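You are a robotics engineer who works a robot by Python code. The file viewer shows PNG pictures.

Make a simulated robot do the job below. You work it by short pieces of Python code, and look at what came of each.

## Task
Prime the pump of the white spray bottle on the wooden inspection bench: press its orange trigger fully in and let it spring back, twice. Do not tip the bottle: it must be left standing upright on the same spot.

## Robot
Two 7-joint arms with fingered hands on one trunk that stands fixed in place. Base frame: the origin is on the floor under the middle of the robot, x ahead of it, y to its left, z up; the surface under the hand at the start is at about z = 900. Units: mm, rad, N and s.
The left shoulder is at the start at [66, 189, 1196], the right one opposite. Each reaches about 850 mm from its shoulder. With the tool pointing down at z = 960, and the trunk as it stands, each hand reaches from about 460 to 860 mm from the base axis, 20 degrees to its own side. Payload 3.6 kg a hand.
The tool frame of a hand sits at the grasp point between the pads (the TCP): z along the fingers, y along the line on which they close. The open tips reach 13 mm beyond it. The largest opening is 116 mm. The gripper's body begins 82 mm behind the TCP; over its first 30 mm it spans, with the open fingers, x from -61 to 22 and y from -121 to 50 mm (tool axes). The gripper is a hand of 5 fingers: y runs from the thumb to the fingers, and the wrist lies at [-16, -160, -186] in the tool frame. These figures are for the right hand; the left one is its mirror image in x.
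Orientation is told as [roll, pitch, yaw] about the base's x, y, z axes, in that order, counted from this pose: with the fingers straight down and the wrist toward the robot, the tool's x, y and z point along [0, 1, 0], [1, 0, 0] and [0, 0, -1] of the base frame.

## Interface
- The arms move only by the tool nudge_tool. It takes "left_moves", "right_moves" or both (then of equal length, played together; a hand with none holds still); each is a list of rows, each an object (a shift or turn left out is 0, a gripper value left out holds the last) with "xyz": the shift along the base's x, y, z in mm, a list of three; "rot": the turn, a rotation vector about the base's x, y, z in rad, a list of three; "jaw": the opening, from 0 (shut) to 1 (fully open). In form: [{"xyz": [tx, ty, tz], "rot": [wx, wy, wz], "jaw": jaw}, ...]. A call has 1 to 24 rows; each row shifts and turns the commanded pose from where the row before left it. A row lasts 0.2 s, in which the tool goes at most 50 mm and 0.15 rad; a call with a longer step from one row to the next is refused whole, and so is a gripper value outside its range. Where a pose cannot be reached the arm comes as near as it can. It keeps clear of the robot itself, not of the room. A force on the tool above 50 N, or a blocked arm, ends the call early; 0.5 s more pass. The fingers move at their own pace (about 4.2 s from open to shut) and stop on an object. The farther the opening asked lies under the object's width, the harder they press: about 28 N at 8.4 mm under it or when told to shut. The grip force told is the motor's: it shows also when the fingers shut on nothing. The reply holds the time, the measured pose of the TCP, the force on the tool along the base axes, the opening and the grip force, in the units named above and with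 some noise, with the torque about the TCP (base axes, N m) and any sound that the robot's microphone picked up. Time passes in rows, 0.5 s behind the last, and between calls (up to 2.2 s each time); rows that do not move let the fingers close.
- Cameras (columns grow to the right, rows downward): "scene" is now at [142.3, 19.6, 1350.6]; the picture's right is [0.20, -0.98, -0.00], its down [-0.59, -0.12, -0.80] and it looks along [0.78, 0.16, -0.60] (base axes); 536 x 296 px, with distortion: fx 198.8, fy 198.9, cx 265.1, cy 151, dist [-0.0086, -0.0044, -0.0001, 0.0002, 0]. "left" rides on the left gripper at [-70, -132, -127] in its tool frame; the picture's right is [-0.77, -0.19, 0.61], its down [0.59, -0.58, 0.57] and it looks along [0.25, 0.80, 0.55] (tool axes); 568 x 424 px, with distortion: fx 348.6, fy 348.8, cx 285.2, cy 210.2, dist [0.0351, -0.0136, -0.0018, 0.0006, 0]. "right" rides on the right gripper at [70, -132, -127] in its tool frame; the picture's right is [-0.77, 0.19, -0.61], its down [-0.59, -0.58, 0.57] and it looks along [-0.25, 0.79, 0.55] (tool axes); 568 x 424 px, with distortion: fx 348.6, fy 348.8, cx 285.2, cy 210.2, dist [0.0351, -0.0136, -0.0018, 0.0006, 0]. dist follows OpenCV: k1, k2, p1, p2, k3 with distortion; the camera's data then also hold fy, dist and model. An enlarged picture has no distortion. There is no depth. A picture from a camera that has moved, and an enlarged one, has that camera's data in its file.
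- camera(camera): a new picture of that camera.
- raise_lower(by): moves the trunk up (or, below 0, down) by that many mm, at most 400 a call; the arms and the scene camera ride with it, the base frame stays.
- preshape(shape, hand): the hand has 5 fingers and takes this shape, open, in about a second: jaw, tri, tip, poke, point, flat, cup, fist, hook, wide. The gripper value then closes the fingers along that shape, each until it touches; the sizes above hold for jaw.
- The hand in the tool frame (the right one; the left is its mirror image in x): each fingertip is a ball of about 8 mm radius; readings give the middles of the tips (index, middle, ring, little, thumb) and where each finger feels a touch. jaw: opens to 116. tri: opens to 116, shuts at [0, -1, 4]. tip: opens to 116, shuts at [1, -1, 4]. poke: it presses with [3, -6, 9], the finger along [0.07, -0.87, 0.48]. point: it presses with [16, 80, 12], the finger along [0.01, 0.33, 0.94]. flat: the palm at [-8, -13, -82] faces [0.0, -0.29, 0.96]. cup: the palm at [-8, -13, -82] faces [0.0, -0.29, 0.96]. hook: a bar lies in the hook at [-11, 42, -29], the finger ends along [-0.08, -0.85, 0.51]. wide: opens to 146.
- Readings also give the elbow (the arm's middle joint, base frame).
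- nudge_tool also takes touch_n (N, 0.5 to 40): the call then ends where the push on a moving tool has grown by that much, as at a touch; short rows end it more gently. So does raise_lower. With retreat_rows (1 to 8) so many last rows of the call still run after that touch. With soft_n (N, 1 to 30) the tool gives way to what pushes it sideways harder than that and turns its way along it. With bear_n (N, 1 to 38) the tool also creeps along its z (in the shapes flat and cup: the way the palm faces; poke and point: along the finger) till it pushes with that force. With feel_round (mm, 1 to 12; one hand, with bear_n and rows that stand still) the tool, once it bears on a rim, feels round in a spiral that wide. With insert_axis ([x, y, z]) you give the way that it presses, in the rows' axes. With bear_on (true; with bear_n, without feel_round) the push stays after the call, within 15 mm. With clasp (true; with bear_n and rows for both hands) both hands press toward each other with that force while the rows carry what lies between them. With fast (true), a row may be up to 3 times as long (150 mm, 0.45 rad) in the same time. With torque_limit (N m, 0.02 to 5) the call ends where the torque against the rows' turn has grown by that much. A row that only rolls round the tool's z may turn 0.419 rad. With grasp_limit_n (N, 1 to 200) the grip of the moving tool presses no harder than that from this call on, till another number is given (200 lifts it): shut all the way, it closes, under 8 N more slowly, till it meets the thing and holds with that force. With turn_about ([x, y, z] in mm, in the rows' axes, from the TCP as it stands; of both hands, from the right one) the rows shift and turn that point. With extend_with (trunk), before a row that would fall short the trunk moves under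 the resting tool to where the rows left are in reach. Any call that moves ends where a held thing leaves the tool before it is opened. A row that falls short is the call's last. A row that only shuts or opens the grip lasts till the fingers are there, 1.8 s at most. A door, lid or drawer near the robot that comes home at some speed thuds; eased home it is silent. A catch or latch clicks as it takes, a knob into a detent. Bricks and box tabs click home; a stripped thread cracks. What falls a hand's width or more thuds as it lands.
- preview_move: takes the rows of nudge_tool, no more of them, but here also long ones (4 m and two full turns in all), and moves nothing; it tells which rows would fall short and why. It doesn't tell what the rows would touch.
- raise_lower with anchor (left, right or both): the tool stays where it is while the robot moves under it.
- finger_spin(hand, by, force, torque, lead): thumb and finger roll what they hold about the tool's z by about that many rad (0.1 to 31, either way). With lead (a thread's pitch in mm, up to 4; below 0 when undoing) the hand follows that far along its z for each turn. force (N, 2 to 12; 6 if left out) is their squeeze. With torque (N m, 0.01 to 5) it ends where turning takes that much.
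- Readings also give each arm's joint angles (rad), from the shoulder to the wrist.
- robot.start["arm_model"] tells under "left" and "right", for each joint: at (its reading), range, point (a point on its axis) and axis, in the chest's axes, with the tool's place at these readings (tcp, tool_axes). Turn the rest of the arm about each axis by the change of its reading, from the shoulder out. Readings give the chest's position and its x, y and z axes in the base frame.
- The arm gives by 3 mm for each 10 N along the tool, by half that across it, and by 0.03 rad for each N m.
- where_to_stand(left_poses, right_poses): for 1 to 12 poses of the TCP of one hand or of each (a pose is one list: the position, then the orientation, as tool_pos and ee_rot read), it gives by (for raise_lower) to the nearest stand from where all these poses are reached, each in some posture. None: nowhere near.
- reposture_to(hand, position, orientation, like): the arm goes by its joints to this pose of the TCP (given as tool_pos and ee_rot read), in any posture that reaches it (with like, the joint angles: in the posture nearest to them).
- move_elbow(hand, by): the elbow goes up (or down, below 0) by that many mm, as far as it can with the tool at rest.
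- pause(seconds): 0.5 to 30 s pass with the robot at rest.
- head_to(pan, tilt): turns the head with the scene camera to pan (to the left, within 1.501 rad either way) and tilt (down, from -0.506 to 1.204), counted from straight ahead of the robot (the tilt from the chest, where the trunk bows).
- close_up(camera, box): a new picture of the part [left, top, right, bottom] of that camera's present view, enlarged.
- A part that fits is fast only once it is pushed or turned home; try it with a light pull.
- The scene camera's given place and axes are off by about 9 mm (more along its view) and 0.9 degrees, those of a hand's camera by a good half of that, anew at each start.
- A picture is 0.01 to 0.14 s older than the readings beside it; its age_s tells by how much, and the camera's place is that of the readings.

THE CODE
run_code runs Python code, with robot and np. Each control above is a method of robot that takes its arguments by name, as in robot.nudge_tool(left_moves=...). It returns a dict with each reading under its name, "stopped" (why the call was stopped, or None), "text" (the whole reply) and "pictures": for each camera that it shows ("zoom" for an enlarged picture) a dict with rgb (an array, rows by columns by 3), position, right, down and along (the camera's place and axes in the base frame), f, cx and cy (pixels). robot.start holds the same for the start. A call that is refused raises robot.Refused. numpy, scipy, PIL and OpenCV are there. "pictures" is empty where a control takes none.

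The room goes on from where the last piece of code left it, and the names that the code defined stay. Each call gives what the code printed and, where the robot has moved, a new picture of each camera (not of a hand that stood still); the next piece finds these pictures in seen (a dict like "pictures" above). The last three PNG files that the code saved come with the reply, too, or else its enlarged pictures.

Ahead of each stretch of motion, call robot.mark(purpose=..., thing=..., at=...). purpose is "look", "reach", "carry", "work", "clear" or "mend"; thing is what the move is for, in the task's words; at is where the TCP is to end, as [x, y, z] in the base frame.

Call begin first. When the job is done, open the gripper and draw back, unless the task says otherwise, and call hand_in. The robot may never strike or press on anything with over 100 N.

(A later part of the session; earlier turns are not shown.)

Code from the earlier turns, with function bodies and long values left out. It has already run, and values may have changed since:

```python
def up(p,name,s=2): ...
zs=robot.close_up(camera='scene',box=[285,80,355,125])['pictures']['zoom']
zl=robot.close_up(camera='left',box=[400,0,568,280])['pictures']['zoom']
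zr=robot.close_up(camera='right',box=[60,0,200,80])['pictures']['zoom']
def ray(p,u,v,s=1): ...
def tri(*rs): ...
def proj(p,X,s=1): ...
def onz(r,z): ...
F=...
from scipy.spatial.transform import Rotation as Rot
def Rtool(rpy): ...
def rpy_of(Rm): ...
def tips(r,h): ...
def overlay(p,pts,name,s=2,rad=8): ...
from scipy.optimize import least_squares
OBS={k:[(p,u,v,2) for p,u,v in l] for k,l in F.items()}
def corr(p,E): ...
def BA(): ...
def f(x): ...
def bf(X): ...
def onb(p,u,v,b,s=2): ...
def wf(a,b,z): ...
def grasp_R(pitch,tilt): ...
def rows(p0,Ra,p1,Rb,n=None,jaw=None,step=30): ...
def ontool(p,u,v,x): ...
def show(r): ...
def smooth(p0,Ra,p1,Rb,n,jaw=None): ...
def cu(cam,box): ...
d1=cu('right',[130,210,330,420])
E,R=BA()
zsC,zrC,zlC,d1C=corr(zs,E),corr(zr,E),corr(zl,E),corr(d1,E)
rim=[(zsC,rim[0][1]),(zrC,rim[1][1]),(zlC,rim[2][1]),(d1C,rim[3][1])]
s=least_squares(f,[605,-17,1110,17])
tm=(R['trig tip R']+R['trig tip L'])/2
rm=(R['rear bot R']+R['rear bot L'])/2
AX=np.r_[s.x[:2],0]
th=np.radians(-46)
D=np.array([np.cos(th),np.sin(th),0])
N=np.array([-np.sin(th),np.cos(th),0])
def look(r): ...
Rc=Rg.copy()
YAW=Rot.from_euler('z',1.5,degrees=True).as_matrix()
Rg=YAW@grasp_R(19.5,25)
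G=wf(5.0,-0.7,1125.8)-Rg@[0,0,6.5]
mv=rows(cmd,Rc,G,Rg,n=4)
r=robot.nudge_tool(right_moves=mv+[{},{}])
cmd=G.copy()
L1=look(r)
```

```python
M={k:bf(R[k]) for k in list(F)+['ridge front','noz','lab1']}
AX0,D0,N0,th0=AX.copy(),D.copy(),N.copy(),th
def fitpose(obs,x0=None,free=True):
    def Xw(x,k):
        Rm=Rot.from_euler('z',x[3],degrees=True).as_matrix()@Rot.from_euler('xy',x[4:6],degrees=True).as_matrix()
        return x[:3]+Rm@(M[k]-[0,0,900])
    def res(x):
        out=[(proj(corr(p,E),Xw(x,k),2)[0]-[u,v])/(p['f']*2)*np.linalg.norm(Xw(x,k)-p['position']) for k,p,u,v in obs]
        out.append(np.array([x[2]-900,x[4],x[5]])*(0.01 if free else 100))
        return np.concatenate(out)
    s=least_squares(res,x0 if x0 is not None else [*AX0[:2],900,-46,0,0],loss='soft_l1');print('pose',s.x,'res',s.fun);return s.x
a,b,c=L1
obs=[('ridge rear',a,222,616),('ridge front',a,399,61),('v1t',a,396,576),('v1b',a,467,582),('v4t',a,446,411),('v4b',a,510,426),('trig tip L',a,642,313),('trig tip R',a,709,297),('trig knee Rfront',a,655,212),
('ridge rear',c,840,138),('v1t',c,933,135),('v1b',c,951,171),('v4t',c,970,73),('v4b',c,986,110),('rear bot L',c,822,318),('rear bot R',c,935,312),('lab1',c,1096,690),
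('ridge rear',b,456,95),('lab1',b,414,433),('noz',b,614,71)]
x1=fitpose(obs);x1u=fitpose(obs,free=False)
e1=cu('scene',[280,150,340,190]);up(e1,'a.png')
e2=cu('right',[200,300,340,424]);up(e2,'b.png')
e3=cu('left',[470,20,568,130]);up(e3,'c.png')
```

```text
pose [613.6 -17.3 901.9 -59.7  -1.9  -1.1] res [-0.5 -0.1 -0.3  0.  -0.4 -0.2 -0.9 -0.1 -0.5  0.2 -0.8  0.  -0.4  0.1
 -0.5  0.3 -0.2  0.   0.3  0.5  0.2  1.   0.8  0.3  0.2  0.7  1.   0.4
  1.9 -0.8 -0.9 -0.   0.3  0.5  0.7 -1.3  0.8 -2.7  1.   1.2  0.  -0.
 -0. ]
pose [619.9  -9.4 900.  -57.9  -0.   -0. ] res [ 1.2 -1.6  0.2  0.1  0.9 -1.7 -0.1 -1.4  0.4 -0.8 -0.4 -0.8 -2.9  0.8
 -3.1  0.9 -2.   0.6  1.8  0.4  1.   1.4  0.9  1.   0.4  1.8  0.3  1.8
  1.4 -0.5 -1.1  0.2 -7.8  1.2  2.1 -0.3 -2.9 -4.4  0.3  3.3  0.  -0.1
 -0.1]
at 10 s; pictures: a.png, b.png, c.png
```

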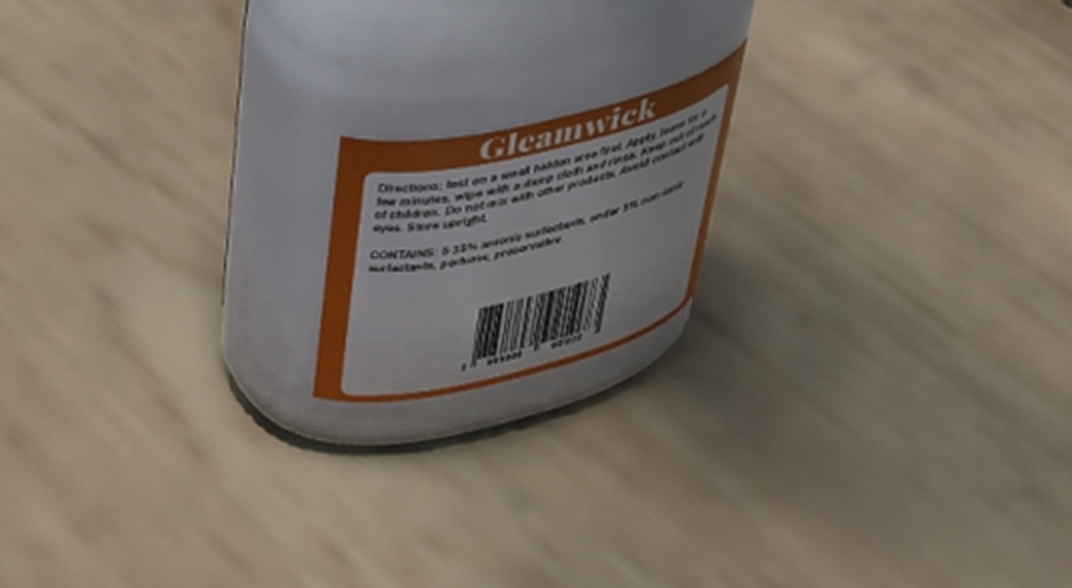

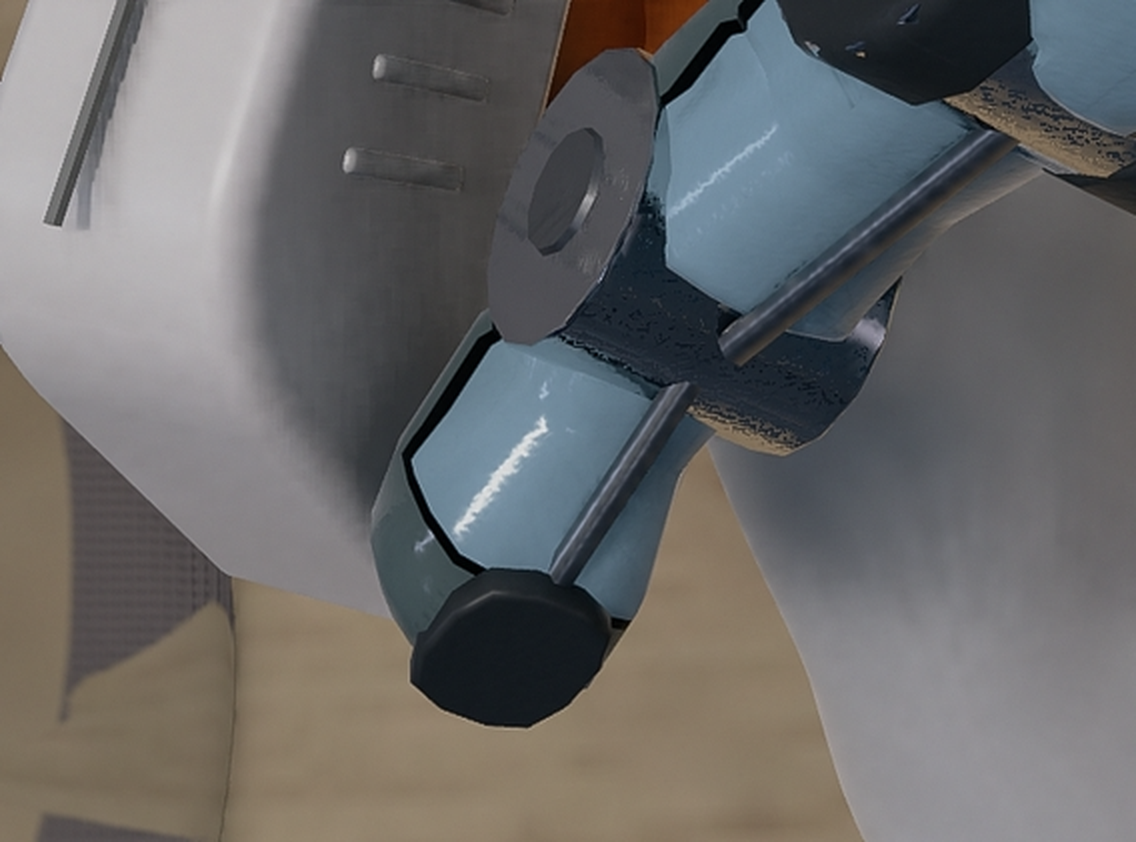

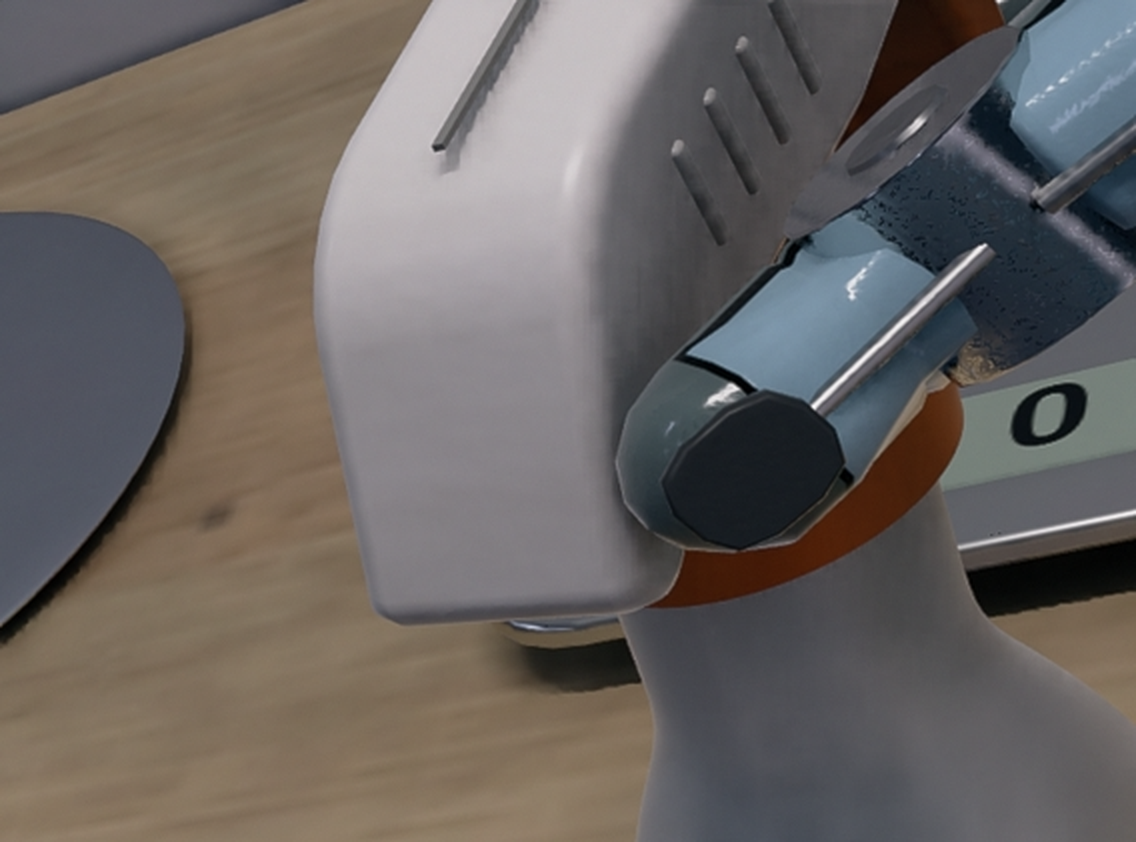

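```python
robot.mark(purpose='mend',thing='white spray bottle',at=cmd.tolist())
r=robot.pause(seconds=0.6);show(r);print(r['right_fingertips'])
L2=look(r)
```

```text
t 11.0 stop None pos [614.1, -31.3, 1127.0] [1.137, 0.337, -0.78] F [-0.6, -0.7, 0.0] T [0.03, -0.03, 0.1] w 82.1 gf 0.0
 tips [0.2, 48.6, 4.3] [0.3, -49.5, 4.3] bottle frame idx [  52.2   -2.  1109.4] thumb [ -40.3   -4.  1141.9]
  left_mean force [0.19, -0.25, 0.3]
  right_mean force [-0.51, -0.51, 0.19]
  right_touch [None, None, None, None, [2.5, -48.6, 11.5]]
[[0.2, 48.6, 4.3], [-8.8, -19.5, -43.5], [-26.6, -26.8, -51.1], [-36.9, -28.6, -60.9], [0.3, -49.5, 4.3]]
at 11 s; pictures: scene, right, a.png, b.png, c.png
```

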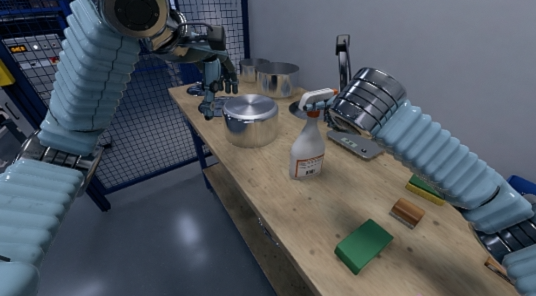

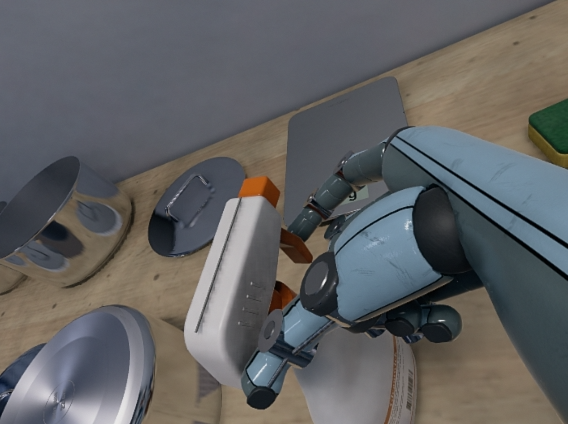

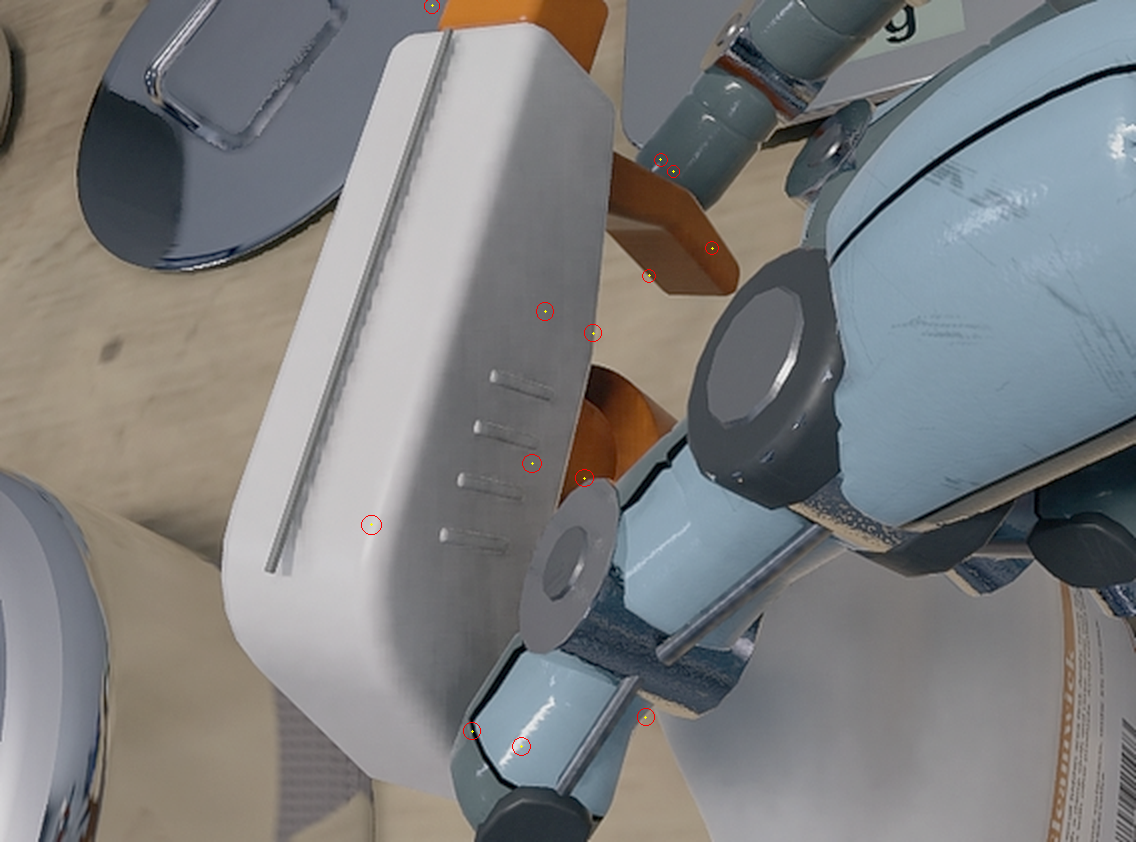

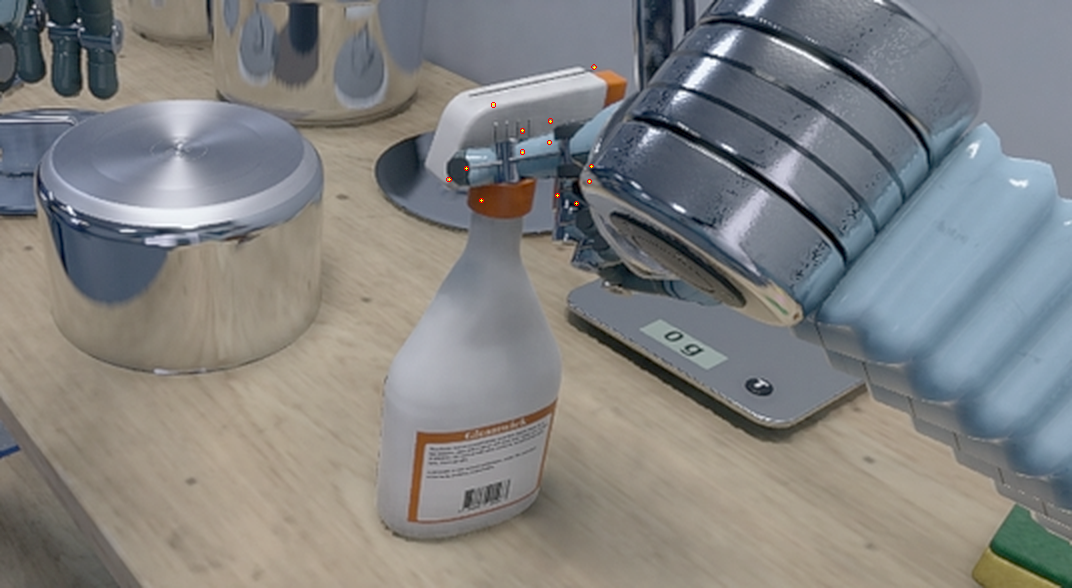

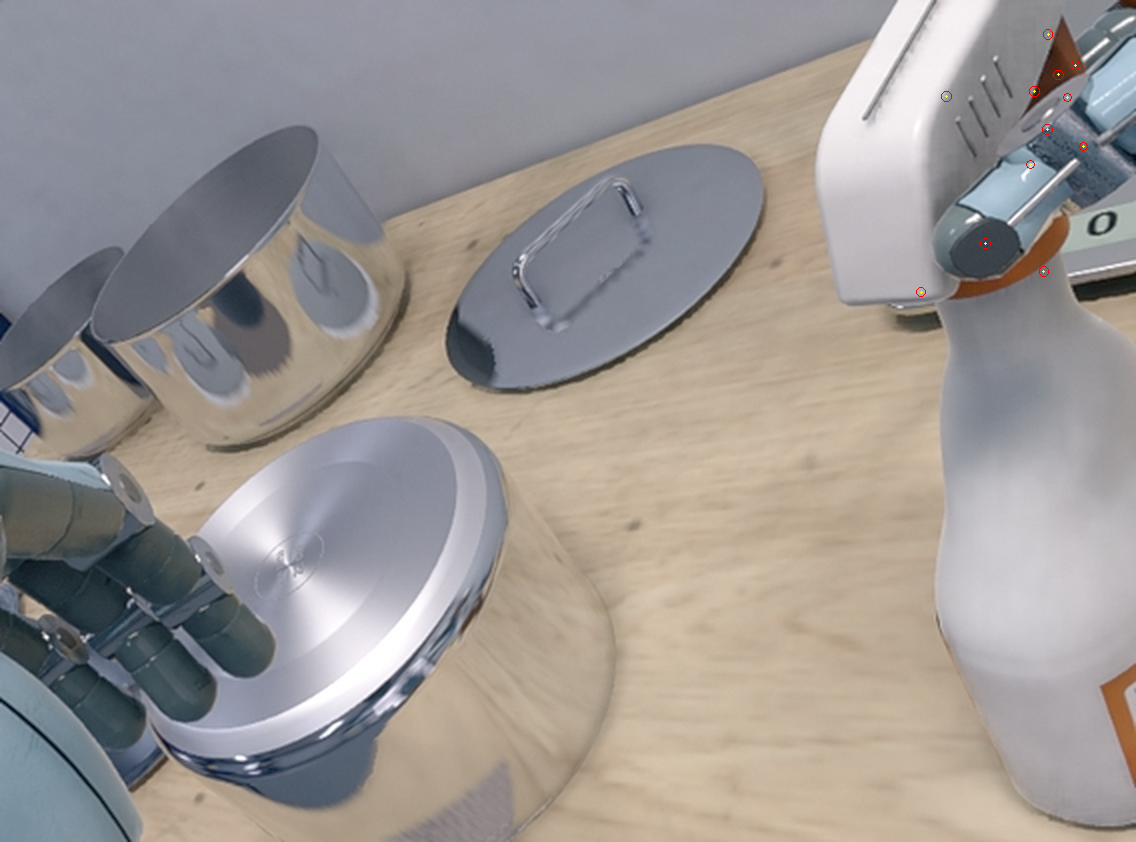

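```python
a,b,c=L2
obs=[('ridge rear',a,271,571),('ridge front',a,447,32),('v1t',a,442,535),('v1b',a,508,549),('v4t',a,492,376),('v4b',a,552,395),('trig tip L',a,670,294),('trig tip R',a,739,278),('trig knee Rfront',a,692,194),
('ridge rear',c,865,119),('v1t',c,958,119),('v1b',c,974,156),('v4t',c,995,58),('v4b',c,1010,96),('rear bot L',c,842,303),('lab1',c,1101,687),
('ridge rear',b,470,96),('lab1',b,417,433),('noz',b,627,74)]
x2=fitpose(obs)
e2=cu('right',[220,240,400,424]);up(e2,'a.png')
e3=cu('left',[480,0,568,110]);up(e3,'b.png')
e1=cu('scene',[295,88,345,122]);up(e1,'c.png')
r2=r
```

```text
pose [611.9 -17.3 902.  -61.4  -1.2  -0.3] res [-2.5 -0.4 -0.8 -1.  -2.1 -0.1 -2.3 -0.5 -1.8 -0.  -1.9 -0.3 -0.2 -0.7
 -0.5 -0.2 -0.6 -1.   0.4  1.1  0.6  1.5  1.6  1.   1.7  0.9  2.4  0.8
  1.4 -0.2  0.4  1.4 -0.9 -1.3 -0.2 -2.3  1.1  2.5  0.  -0.  -0. ]
at 11 s; pictures: a.png, b.png, c.png
```

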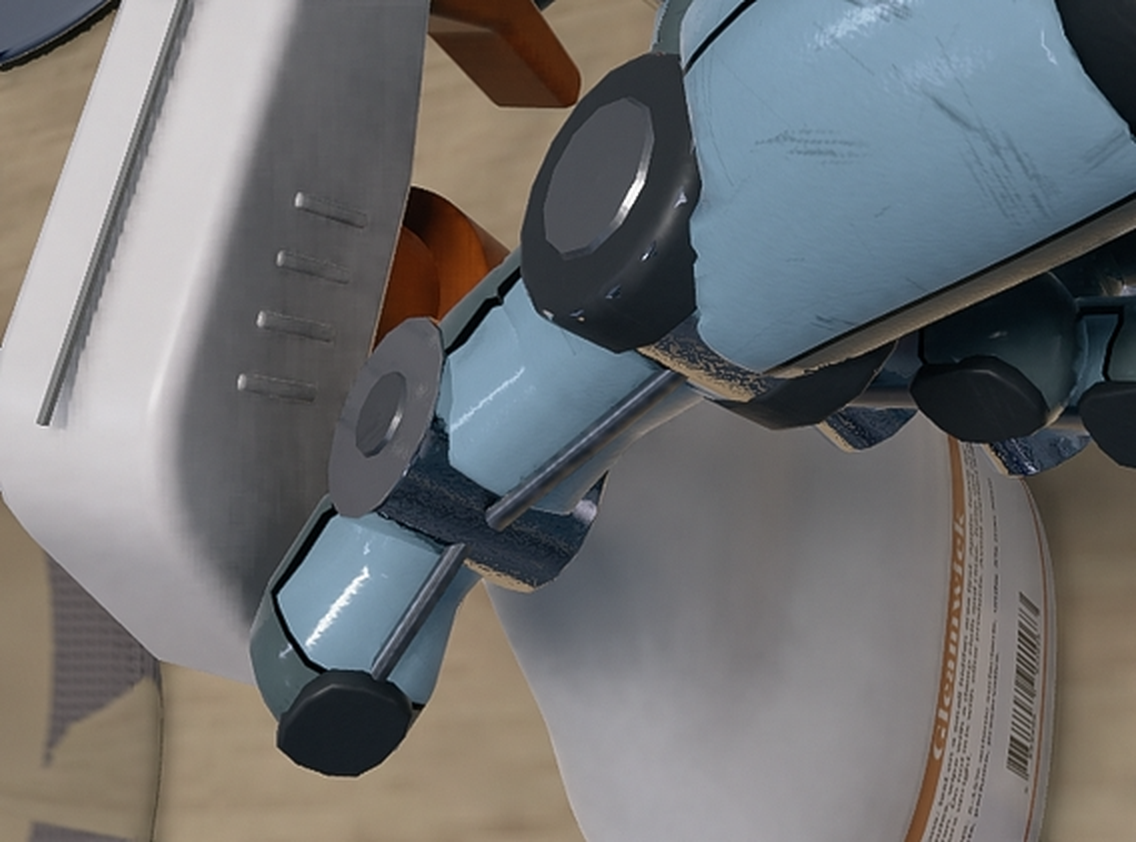

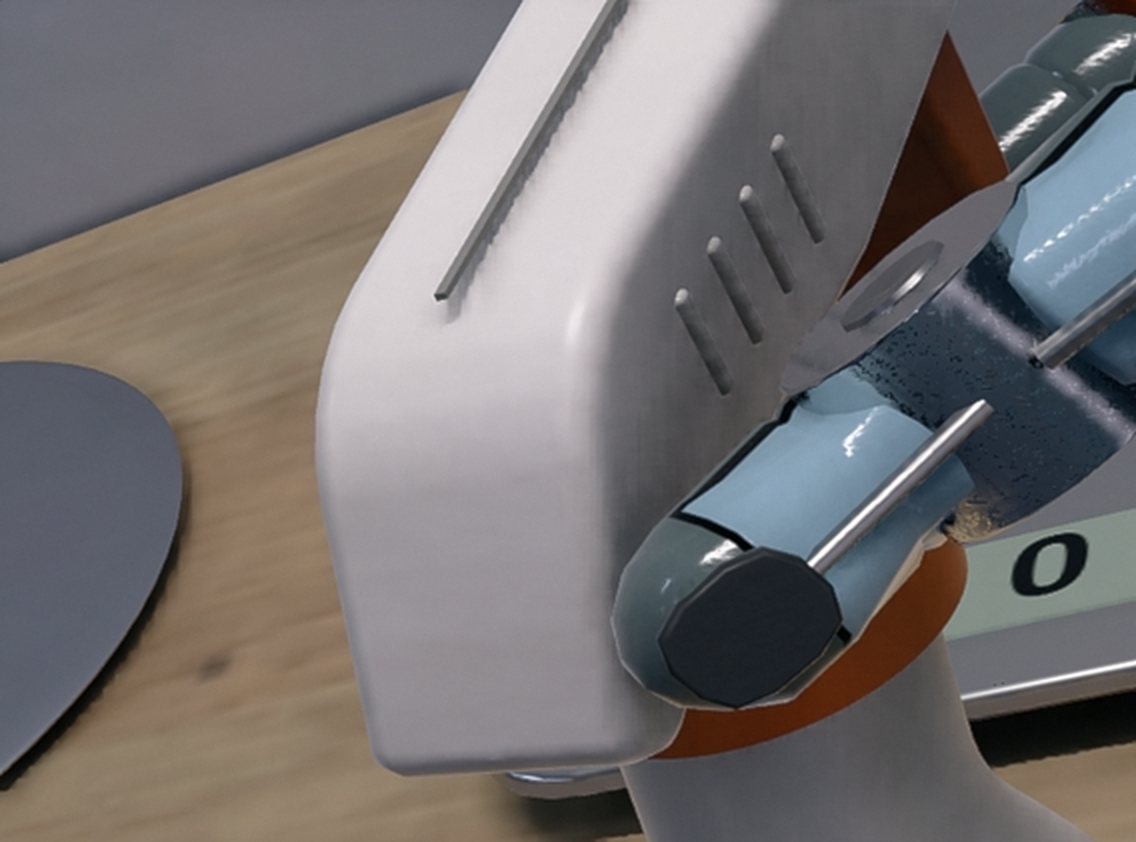

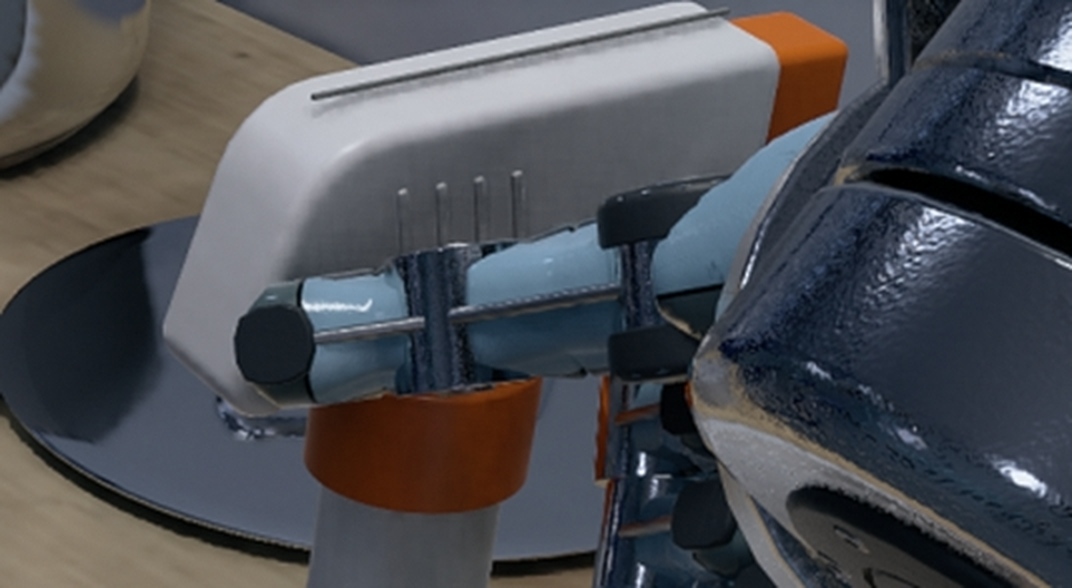

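```python
p0=np.array(r['right_tool_pos']);Ra=Rtool(r['right_ee_rot'])
e1C,e2C,e3C=corr(e1,E),corr(e2,E),corr(e3,E)
for n,l in {'IP top':[(e2C,380,413),(e3C,892,286)],'nail':[(e2C,343,724),(e3C,750,630),(e1C,273,343)],'rod1':[(e2C,494,520),(e3C,1038,355),(e1C,452,315)],'rod2':[(e2C,457,549),(e3C,985,406),(e1C,422,323)],'padcorner':[(e2C,273,597),(e3C,675,515)]}.items():
    X,e=tri(*[ray(*o,2) for o in l]);print(n,Ra.T@(X-p0),e)
print('MP',ontool(e2C,598,178,15),'IP rim',ontool(e2C,420,318,11),ontool(e2C,340,513,11))
a2=corr(L2[0],E)
print('idx DIP',ontool(a2,727,32,9),'mid PIP',ontool(a2,822,150,1))
print('touch in bottle frame')
def tob(x,X):
    Rm=Rot.from_euler('z',x[3],degrees=True).as_matrix()@Rot.from_euler('xy',x[4:6],degrees=True).as_matrix();return Rm.T@(X-x[:3])+[0,0,900]
print(tob(x2,p0+Ra@[2.5,-48.6,11.5]),tob(x1,p0+Ra@[0,32.7,7.8]),tob(x2,p0+Ra@[0.2,48.6,4.3]))
```

```text
IP top [ 13.  -41.8 -14.6] [1.4, 1.4]
nail [ -0.3 -58.9   1.3] [1.2, 1.6, 0.4]
rod1 [  2.7 -48.4 -20.1] [1.4, 2.0, 0.6]
rod2 [  2.2 -49.3 -15.8] [0.9, 1.6, 0.8]
padcorner [  9.6 -51.9   2.2] [1.5, 1.5]
MP [ 15.  -35.  -46.4] IP rim [ 11.  -31.5 -16.6] [ 11.  -49.9 -11.6]
idx DIP [  9.   57.8 -16.9] mid PIP [  1.   20.  -34.4]
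touch in bottle frame
[ -33.4  -12.3 1138.6] [  43.4    1.  1110.6] [  56.7    7.7 1107.3]
at 11 s; pictures: none, as the robot has not moved
```

```python
def setframe(x):
    global AX,D,N,th
    AX=np.r_[x[:2],0];th=np.radians(x[3]);D=np.array([np.cos(th),np.sin(th),0]);N=np.array([-np.sin(th),np.cos(th),0])
Rcmd=Rg.copy()
setframe(x2)
def Rz(d): return Rot.from_euler('z',d,degrees=True).as_matrix()
def trace(p,Rm,mv,pts):
    p=p.copy()
    for m in mv:
        p=p+m.get('xyz',np.zeros(3));Rm=Rot.from_rotvec(m.get('rot',[0,0,0])).as_matrix()@Rm
        print(*[bf(p+Rm@np.array(q)) for q in pts])
for tilt in (0,5):
    Rn=Rz(-3)@grasp_R(3.5,tilt);Gn=wf(52.5,-0.5,1107.5)-Rn@[0,38.5,4.3];pre=Gn-30*N
    mid=cmd-12*N
    mv=rows(cmd,Rcmd,mid,Rcmd,n=4)+smooth(mid,Rcmd,pre,Rn,8)
    print(tilt,Gn,robot.preview_move(right_moves=mv+rows(pre,Rn,Gn,Rn)+rows(Gn,Rn,Gn-14*D,Rn))['text'])
    if tilt==0: trace(cmd,Rcmd,mv+rows(pre,Rn,Gn,Rn),[[0,48.6,4.3],[0,-49.5,4.3],[13,-42,-14.6],[-9,-12,-25]])
```

```text
0 [ 616.1  -30.9 1109.9] every row is in reach
right fingertips at the last pose, as now bent (base frame): [[634.0, -61.0, 1107.0], [562.0, -20.0, 1102.0], [551.0, -15.0, 1085.0], [540.0, -17.0, 1074.0], [591.0, 28.0, 1113.0]]
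[  54.5    9.4 1110.5] [ -34.   -17.6 1143.2] [ -17.5  -24.7 1159.3] [  10.   -35.9 1134.7]
[  54.5    6.4 1110.5] [ -34.   -20.6 1143.2] [ -17.5  -27.7 1159.3] [  10.   -38.9 1134.7]
[  54.5    3.4 1110.5] [ -34.   -23.6 1143.2] [ -17.5  -30.7 1159.3] [  10.   -41.9 1134.7]
[  54.5    0.4 1110.5] [ -34.   -26.6 1143.2] [ -17.5  -33.7 1159.3] [  10.   -44.9 1134.7]
[  54.9   -0.6 1110.4] [ -34.2  -26.7 1141.9] [ -18.   -34.4 1158.1] [   9.5  -45.6 1133.4]
[  56.2   -3.6 1110.2] [ -34.8  -27.  1138.3] [ -19.4  -36.2 1154.4] [   8.3  -47.4 1129.9]
[  58.    -8.2 1109.9] [ -35.4  -27.1 1133.1] [ -21.3  -38.6 1149. ] [   6.4  -49.9 1124.6]
[  59.7  -14.1 1109.4] [ -35.9  -27.1 1127.1] [ -23.4  -41.  1142.4] [   4.4  -52.5 1118.2]
[  61.1  -20.3 1108.6] [ -35.9  -26.8 1121.4] [ -25.4  -43.  1135.9] [   2.6  -54.6 1111.8]
[  62.   -25.9 1107.8] [ -35.7  -26.4 1116.8] [ -26.8  -44.3 1130.3] [   1.2  -56.  1106.4]
[  62.4  -29.7 1107.1] [ -35.4  -26.  1113.9] [ -27.7  -45.  1126.7] [   0.4  -56.8 1102.9]
[  62.6  -31.  1106.9] [ -35.2  -25.9 1112.9] [ -27.9  -45.2 1125.4] [   0.1  -57.1 1101.6]
[  62.6  -16.  1106.9] [ -35.2  -10.9 1112.9] [ -27.9  -30.2 1125.4] [   0.1  -42.1 1101.6]
[  62.6   -1.  1106.9] [ -35.2    4.1 1112.9] [ -27.9  -15.2 1125.4] [   0.1  -27.1 1101.6]
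5 [ 616.1  -30.9 1110.2] every row is in reach
right fingertips at the last pose, as now bent (base frame): [[634.0, -61.0, 1107.0], [561.0, -20.0, 1106.0], [549.0, -16.0, 1090.0], [538.0, -19.0, 1080.0], [591.0, 28.0, 1112.0]]
at 11 s; pictures: scene
```

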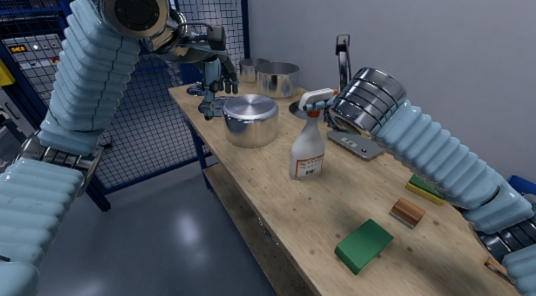

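```python
Rn=Rz(-3)@grasp_R(3.5,0);Gn=wf(52.5,-0.5,1107.5)-Rn@[0,38.5,4.3];pre=Gn-33*N;mid=cmd-14*N+2*D
robot.mark(purpose='mend',thing='white spray bottle',at=pre.tolist())
mv=rows(cmd,Rcmd,mid,Rcmd,n=5)+smooth(mid,Rcmd,pre,Rn,9)
r=robot.nudge_tool(right_moves=mv);cmd,Rcmd=pre.copy(),Rn.copy();show(r);print(r['right_joint angles'])
def look(r):
    a=cu('right',[150,190,370,424]);b=cu('scene',[270,75,370,190]);c=cu('left',[400,0,568,280])
    pts=[wf(*M[k]) for k in M]+list(tips(r,'right')[[0,4]])
    for p,n in((a,'a'),(b,'b'),(c,'c')): overlay(corr(p,E),pts,n+'.png',rad=1)
    return a,b,c
L3=look(r)
```

```text
t 11.6 stop stopped in row 1 (right hand): the held thing left the tool; the commanded pose is now the measured one pos [612.1, -31.8, 1128.2] [1.137, 0.337, -0.78] F [-1.3, -0.5, -0.3] T [0.0, -0.03, 0.03] w 81.9 gf 0.1
 tips [0.2, 48.6, 4.3] [0.0, -51.4, 4.6] bottle frame idx [  55.1   10.2 1110.6] thumb [ -35.5  -16.9 1143.4]
  right_touch [None, None, None, None, [2.9, -49.3, 11.0]]
  right joints allow a turn about the tool's z of [1.047, -1.396]
  stopped in row 1 (right hand) the held thing left the tool; the commanded pose is now the measured one
[1.122, 0.656, -0.634, 2.084, 0.38, -1.745, 2.522]
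at 12 s; pictures: scene, a.png, b.png, c.png
```

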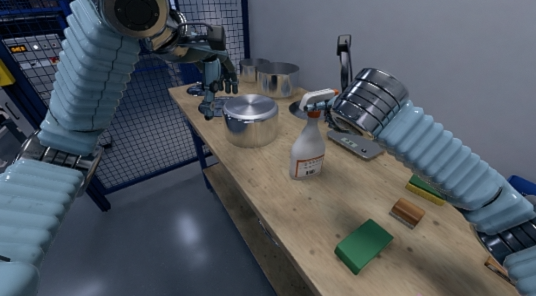

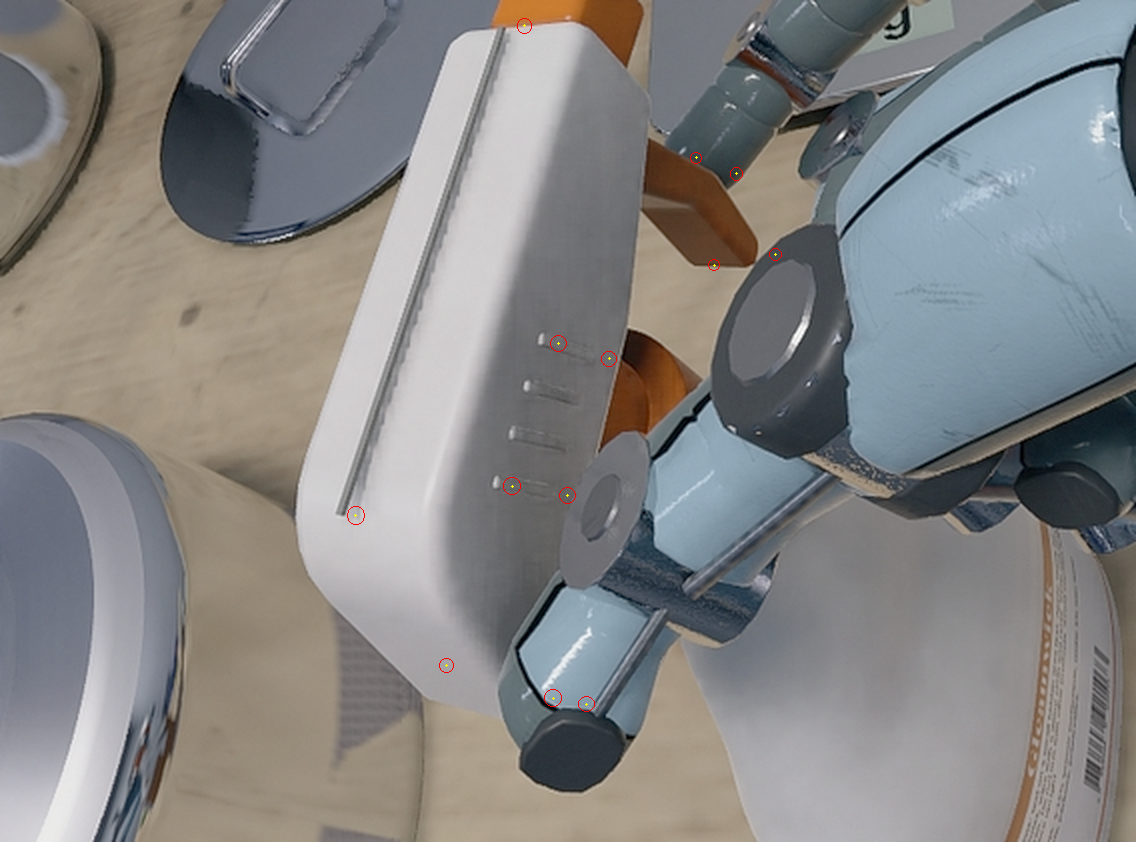

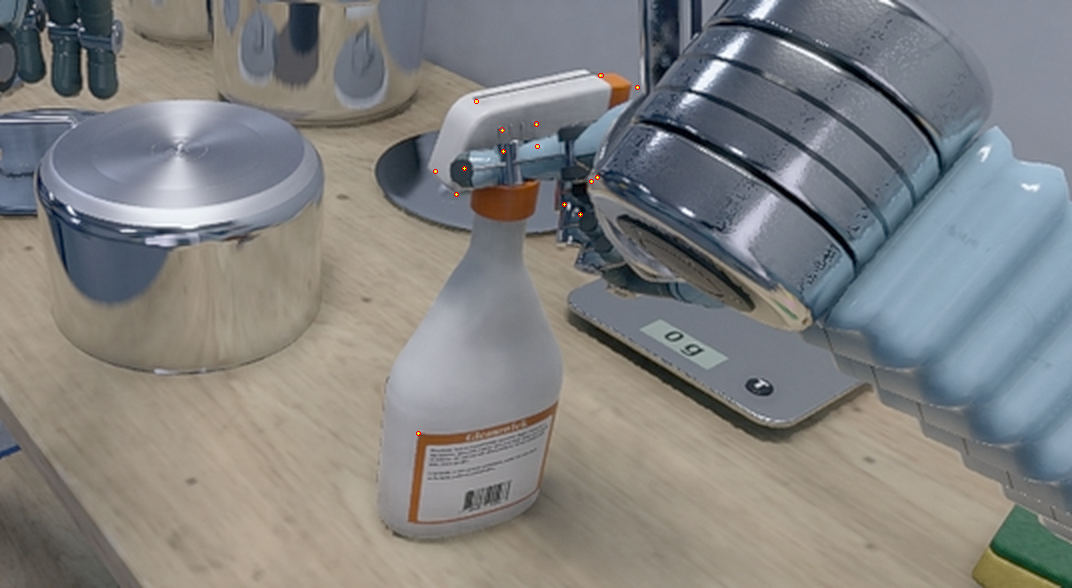

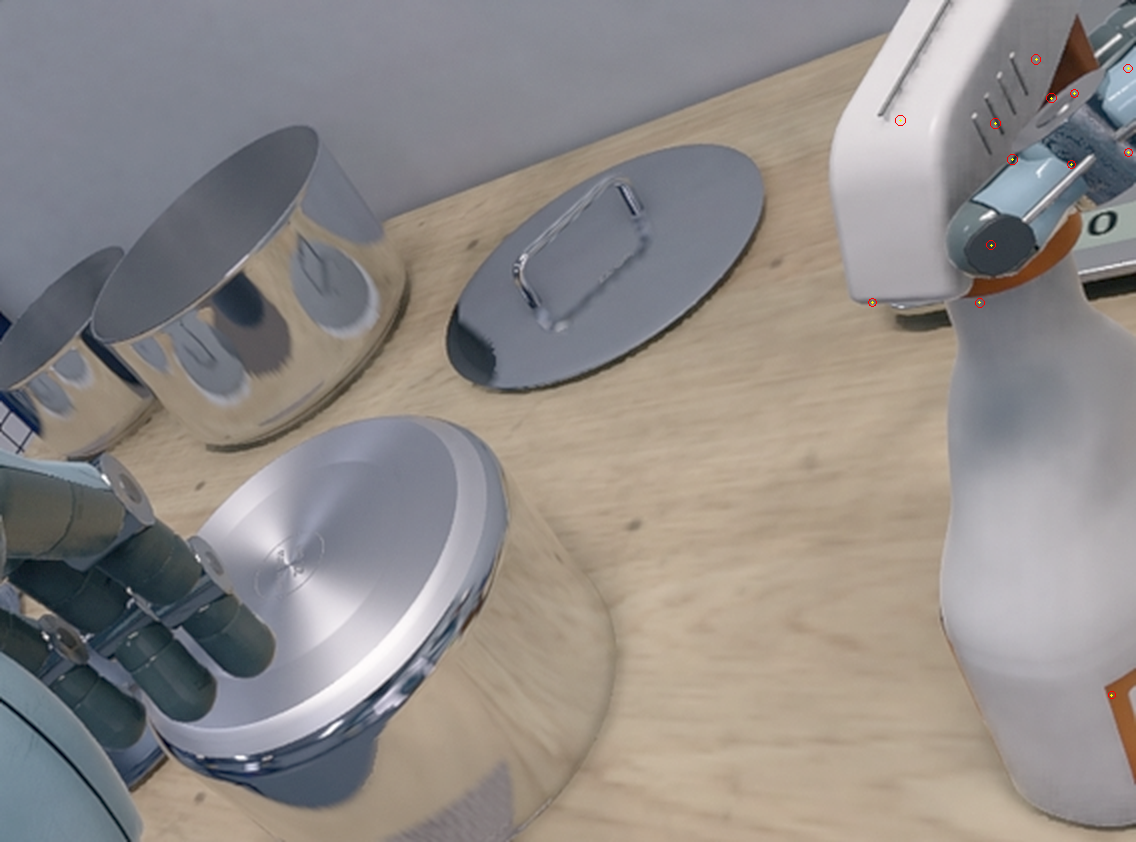

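```python
cmd=np.array(r['right_tool_pos']);Rcmd=Rtool(r['right_ee_rot'])
def go(mv,**k):
    global cmd,Rcmd
    r=robot.nudge_tool(right_moves=mv,**k)
    if r['stopped']: cmd=np.array(r['right_tool_pos']);Rcmd=Rtool(r['right_ee_rot'])
    else:
        for m in mv: cmd=cmd+m.get('xyz',np.zeros(3));Rcmd=Rot.from_rotvec(m.get('rot',[0,0,0])).as_matrix()@Rcmd
    show(r);print(' cmd',cmd,np.round(rpy_of(Rcmd),3).tolist());return r
mv=rows(cmd,Rcmd,mid,Rcmd,n=4)+smooth(mid,Rcmd,pre,Rn,9)
r=go(mv);print(r['right_joint angles'])
L3=look(r)
```

```text
t 14.6 stop None pos [586.6, -47.2, 1110.4] [1.571, 0.055, -1.12] F [-0.6, 0.5, 1.0] T [0.02, -0.02, 0.02] w 81.1 gf 0.0
 tips [0.2, 48.6, 4.3] [0.3, -50.2, 4.4] bottle frame idx [  62.8  -34.5 1107.9] thumb [ -35.7  -29.7 1113.5]
  right joints allow a turn about the tool's z of [1.047, -4.363]
 cmd [ 587.1  -46.7 1109.9] [1.571, 0.061, -1.125]
[0.864, 0.365, -0.878, 2.04, -0.71, -1.834, 2.709]
at 15 s; pictures: scene, right, a.png, b.png, c.png
```

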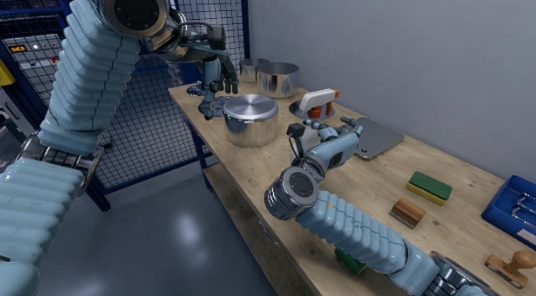

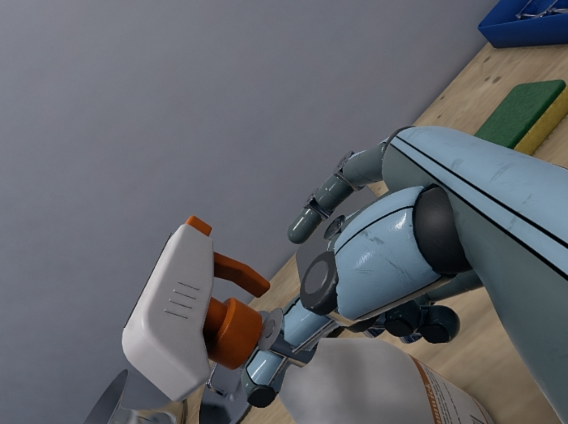

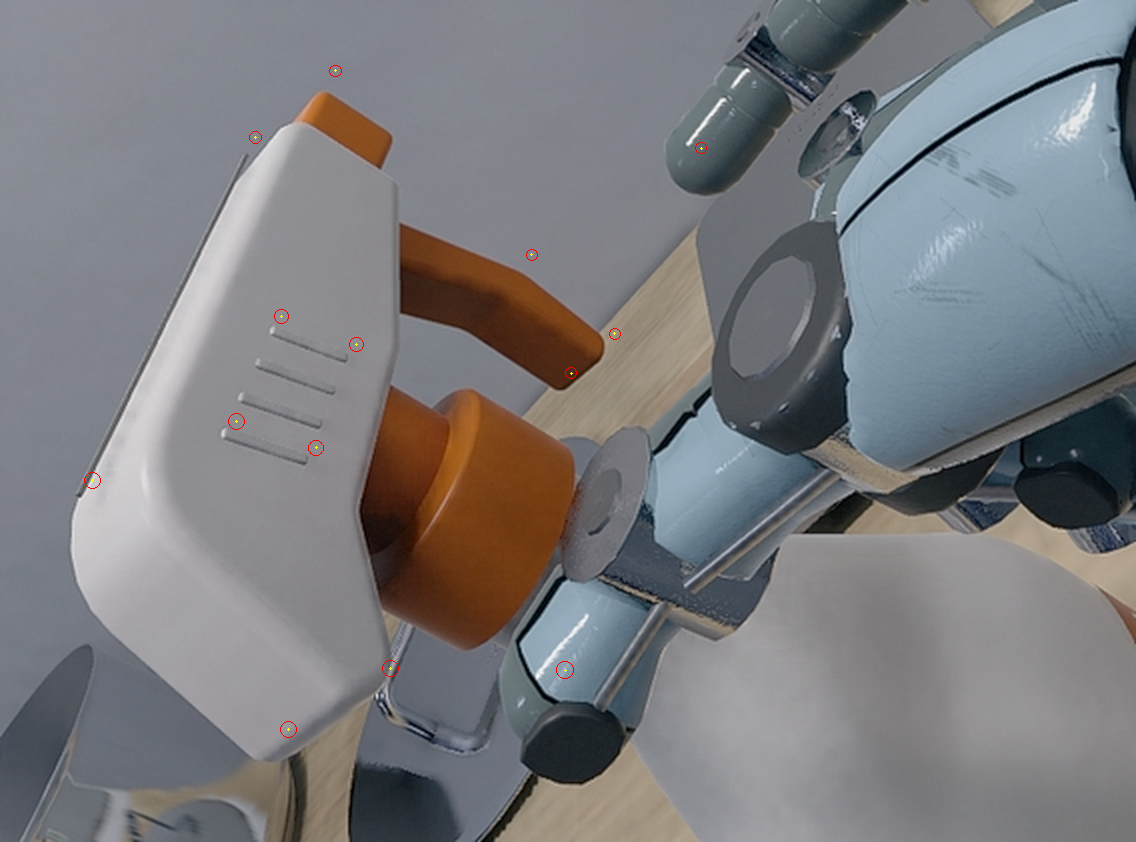

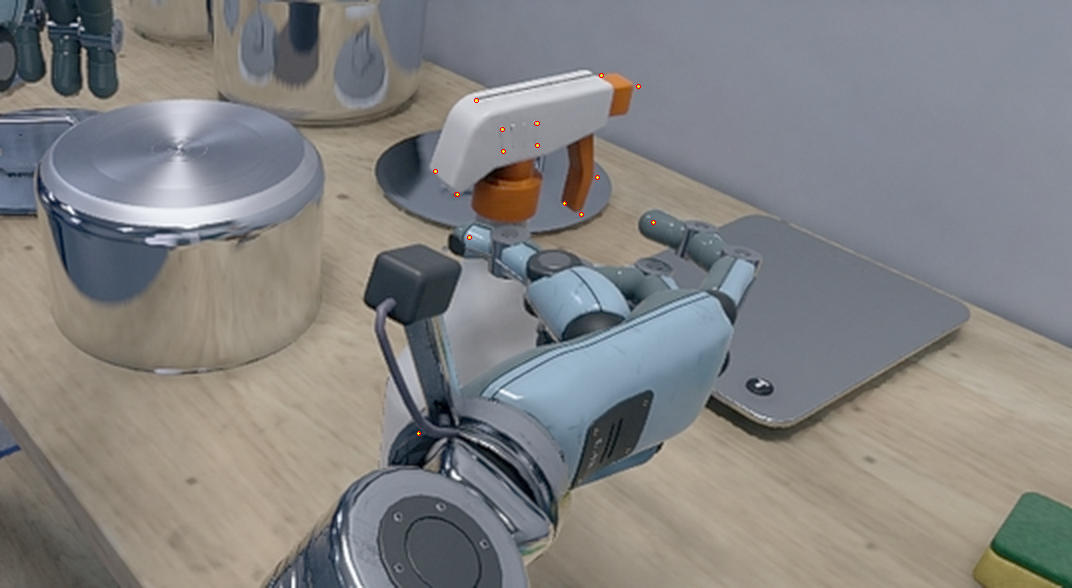

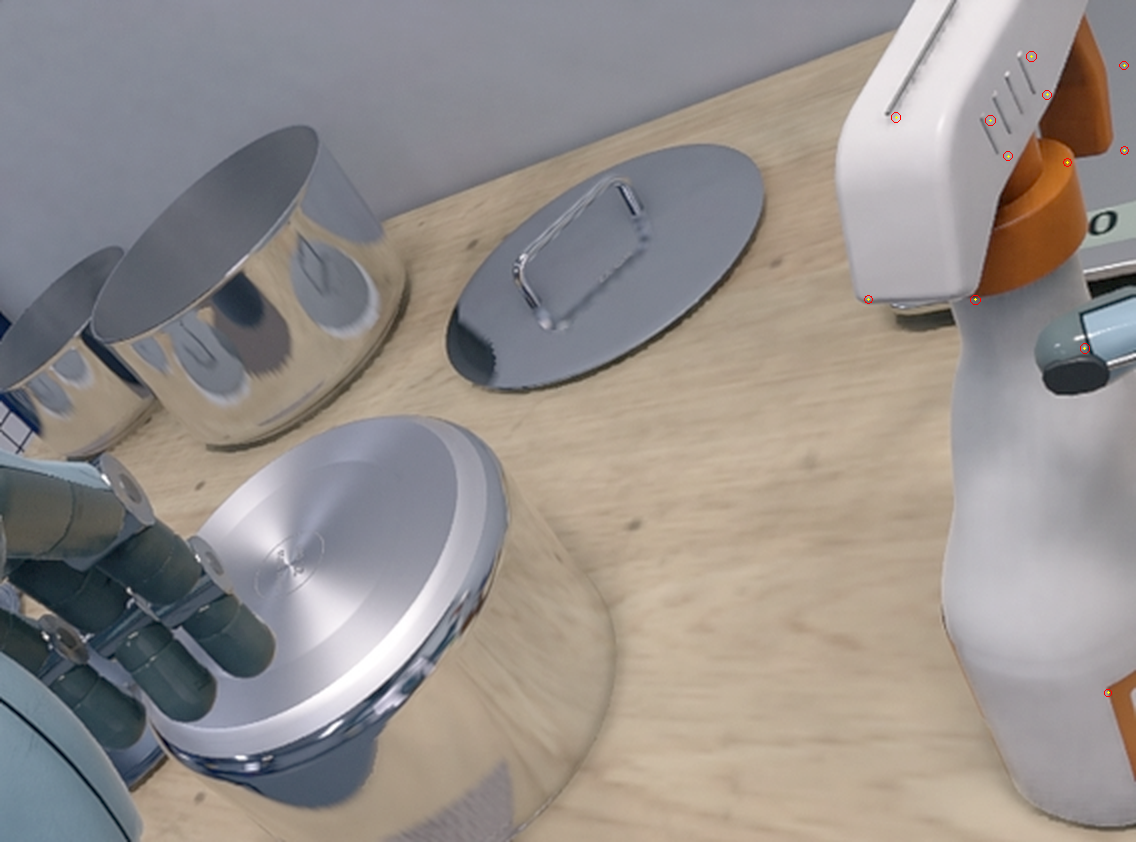

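```python
a,b,c=L3
obs=[('ridge rear',a,79,495),('ridge front',a,246,156),('v1t',a,222,433),('v1b',a,307,461),('v4t',a,271,330),('v4b',a,348,358),('trig tip L',a,560,389),('trig tip R',a,604,350),('trig knee Rfront',a,521,272),('noz',a,325,92),
('ridge rear',c,887,114),('v1t',c,982,116),('v1b',c,998,153),('v4t',c,1019,54),('v4b',c,1034,93),('rear bot L',c,858,299),('rear bot R',c,968,295),('lab1',c,1109,687),('trig tip R',c,1110,150),('trig knee Rfront',c,1108,65),
('ridge rear',b,477,99),('noz',b,633,82),('trig tip R',b,581,212)]
x3=fitpose(obs,x2);x3=fitpose(obs,x2,free=False)
print(r['right_elbow'],cmd+Rcmd@[-16,-160,-186])
setframe(x3)
X,e=tri(ray(corr(a,E),704,156,2),ray(corr(b,E),652,224,2));print('index seen',bf(X),e,'read',bf(tips(r,'right')[0]))
s0=cu('scene',[290,82,360,135]);overlay(corr(s0,E),[wf(*M[k]) for k in M]+list(tips(r,'right')[[0,4]]),'a.png',rad=1)
aC=corr(a,E)
for uv in [(385,680),(385,620),(360,510),(398,345)]: print('shroud underside',onb(aC,*uv,-12))
```

```text
pose [611.8 -16.8 900.3 -59.9  -0.6   0.2] res [ 0.7 -1.5 -0.3 -1.1  0.7 -1.2 -0.1 -1.5  0.  -1.2 -0.4 -1.2  0.1 -1.4
 -0.2 -1.6 -0.3 -1.5 -0.3 -1.5 -0.4  0.8 -0.7  0.7 -0.3  0.4 -0.4  0.6
 -0.2  0.4  0.9  0.1  0.2  0.5  0.   1.4 -0.3  0.4 -0.5  0.8 -1.  -0.3
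  0.4  0.7 -1.5 -0.6  0.  -0.   0. ]
pose [614.4 -16.3 900.  -59.8  -0.   -0. ] res [ 1.2 -1.5 -0.1 -1.2  1.2 -1.1  0.4 -1.4  0.4 -1.1 -0.  -1.1 -0.1 -1.3
 -0.3 -1.5 -0.3 -1.4 -0.1 -1.6  0.   1.  -0.4  1.  -0.1  0.7 -0.1  0.8
 -0.1  0.7  0.9  0.1  0.2  0.7 -1.9  0.7 -1.   0.4 -0.9  0.8 -0.8  0.
  0.5  0.8 -1.6 -0.7  0.  -0.1 -0. ]
[294.9, -243.7, 990.2] [ 350.    18.  1103.6]
index seen [  62.   -37.6 1106.2] [0.0, 0.0] read [  61.4  -38.9 1107.9]
shroud underside [ -36.5  -12.  1126.8]
shroud underside [ -29.6  -12.  1129. ]
shroud underside [ -17.6  -12.  1137. ]
shroud underside [  10.   -12.  1139.8]
at 15 s; pictures: a.png
```

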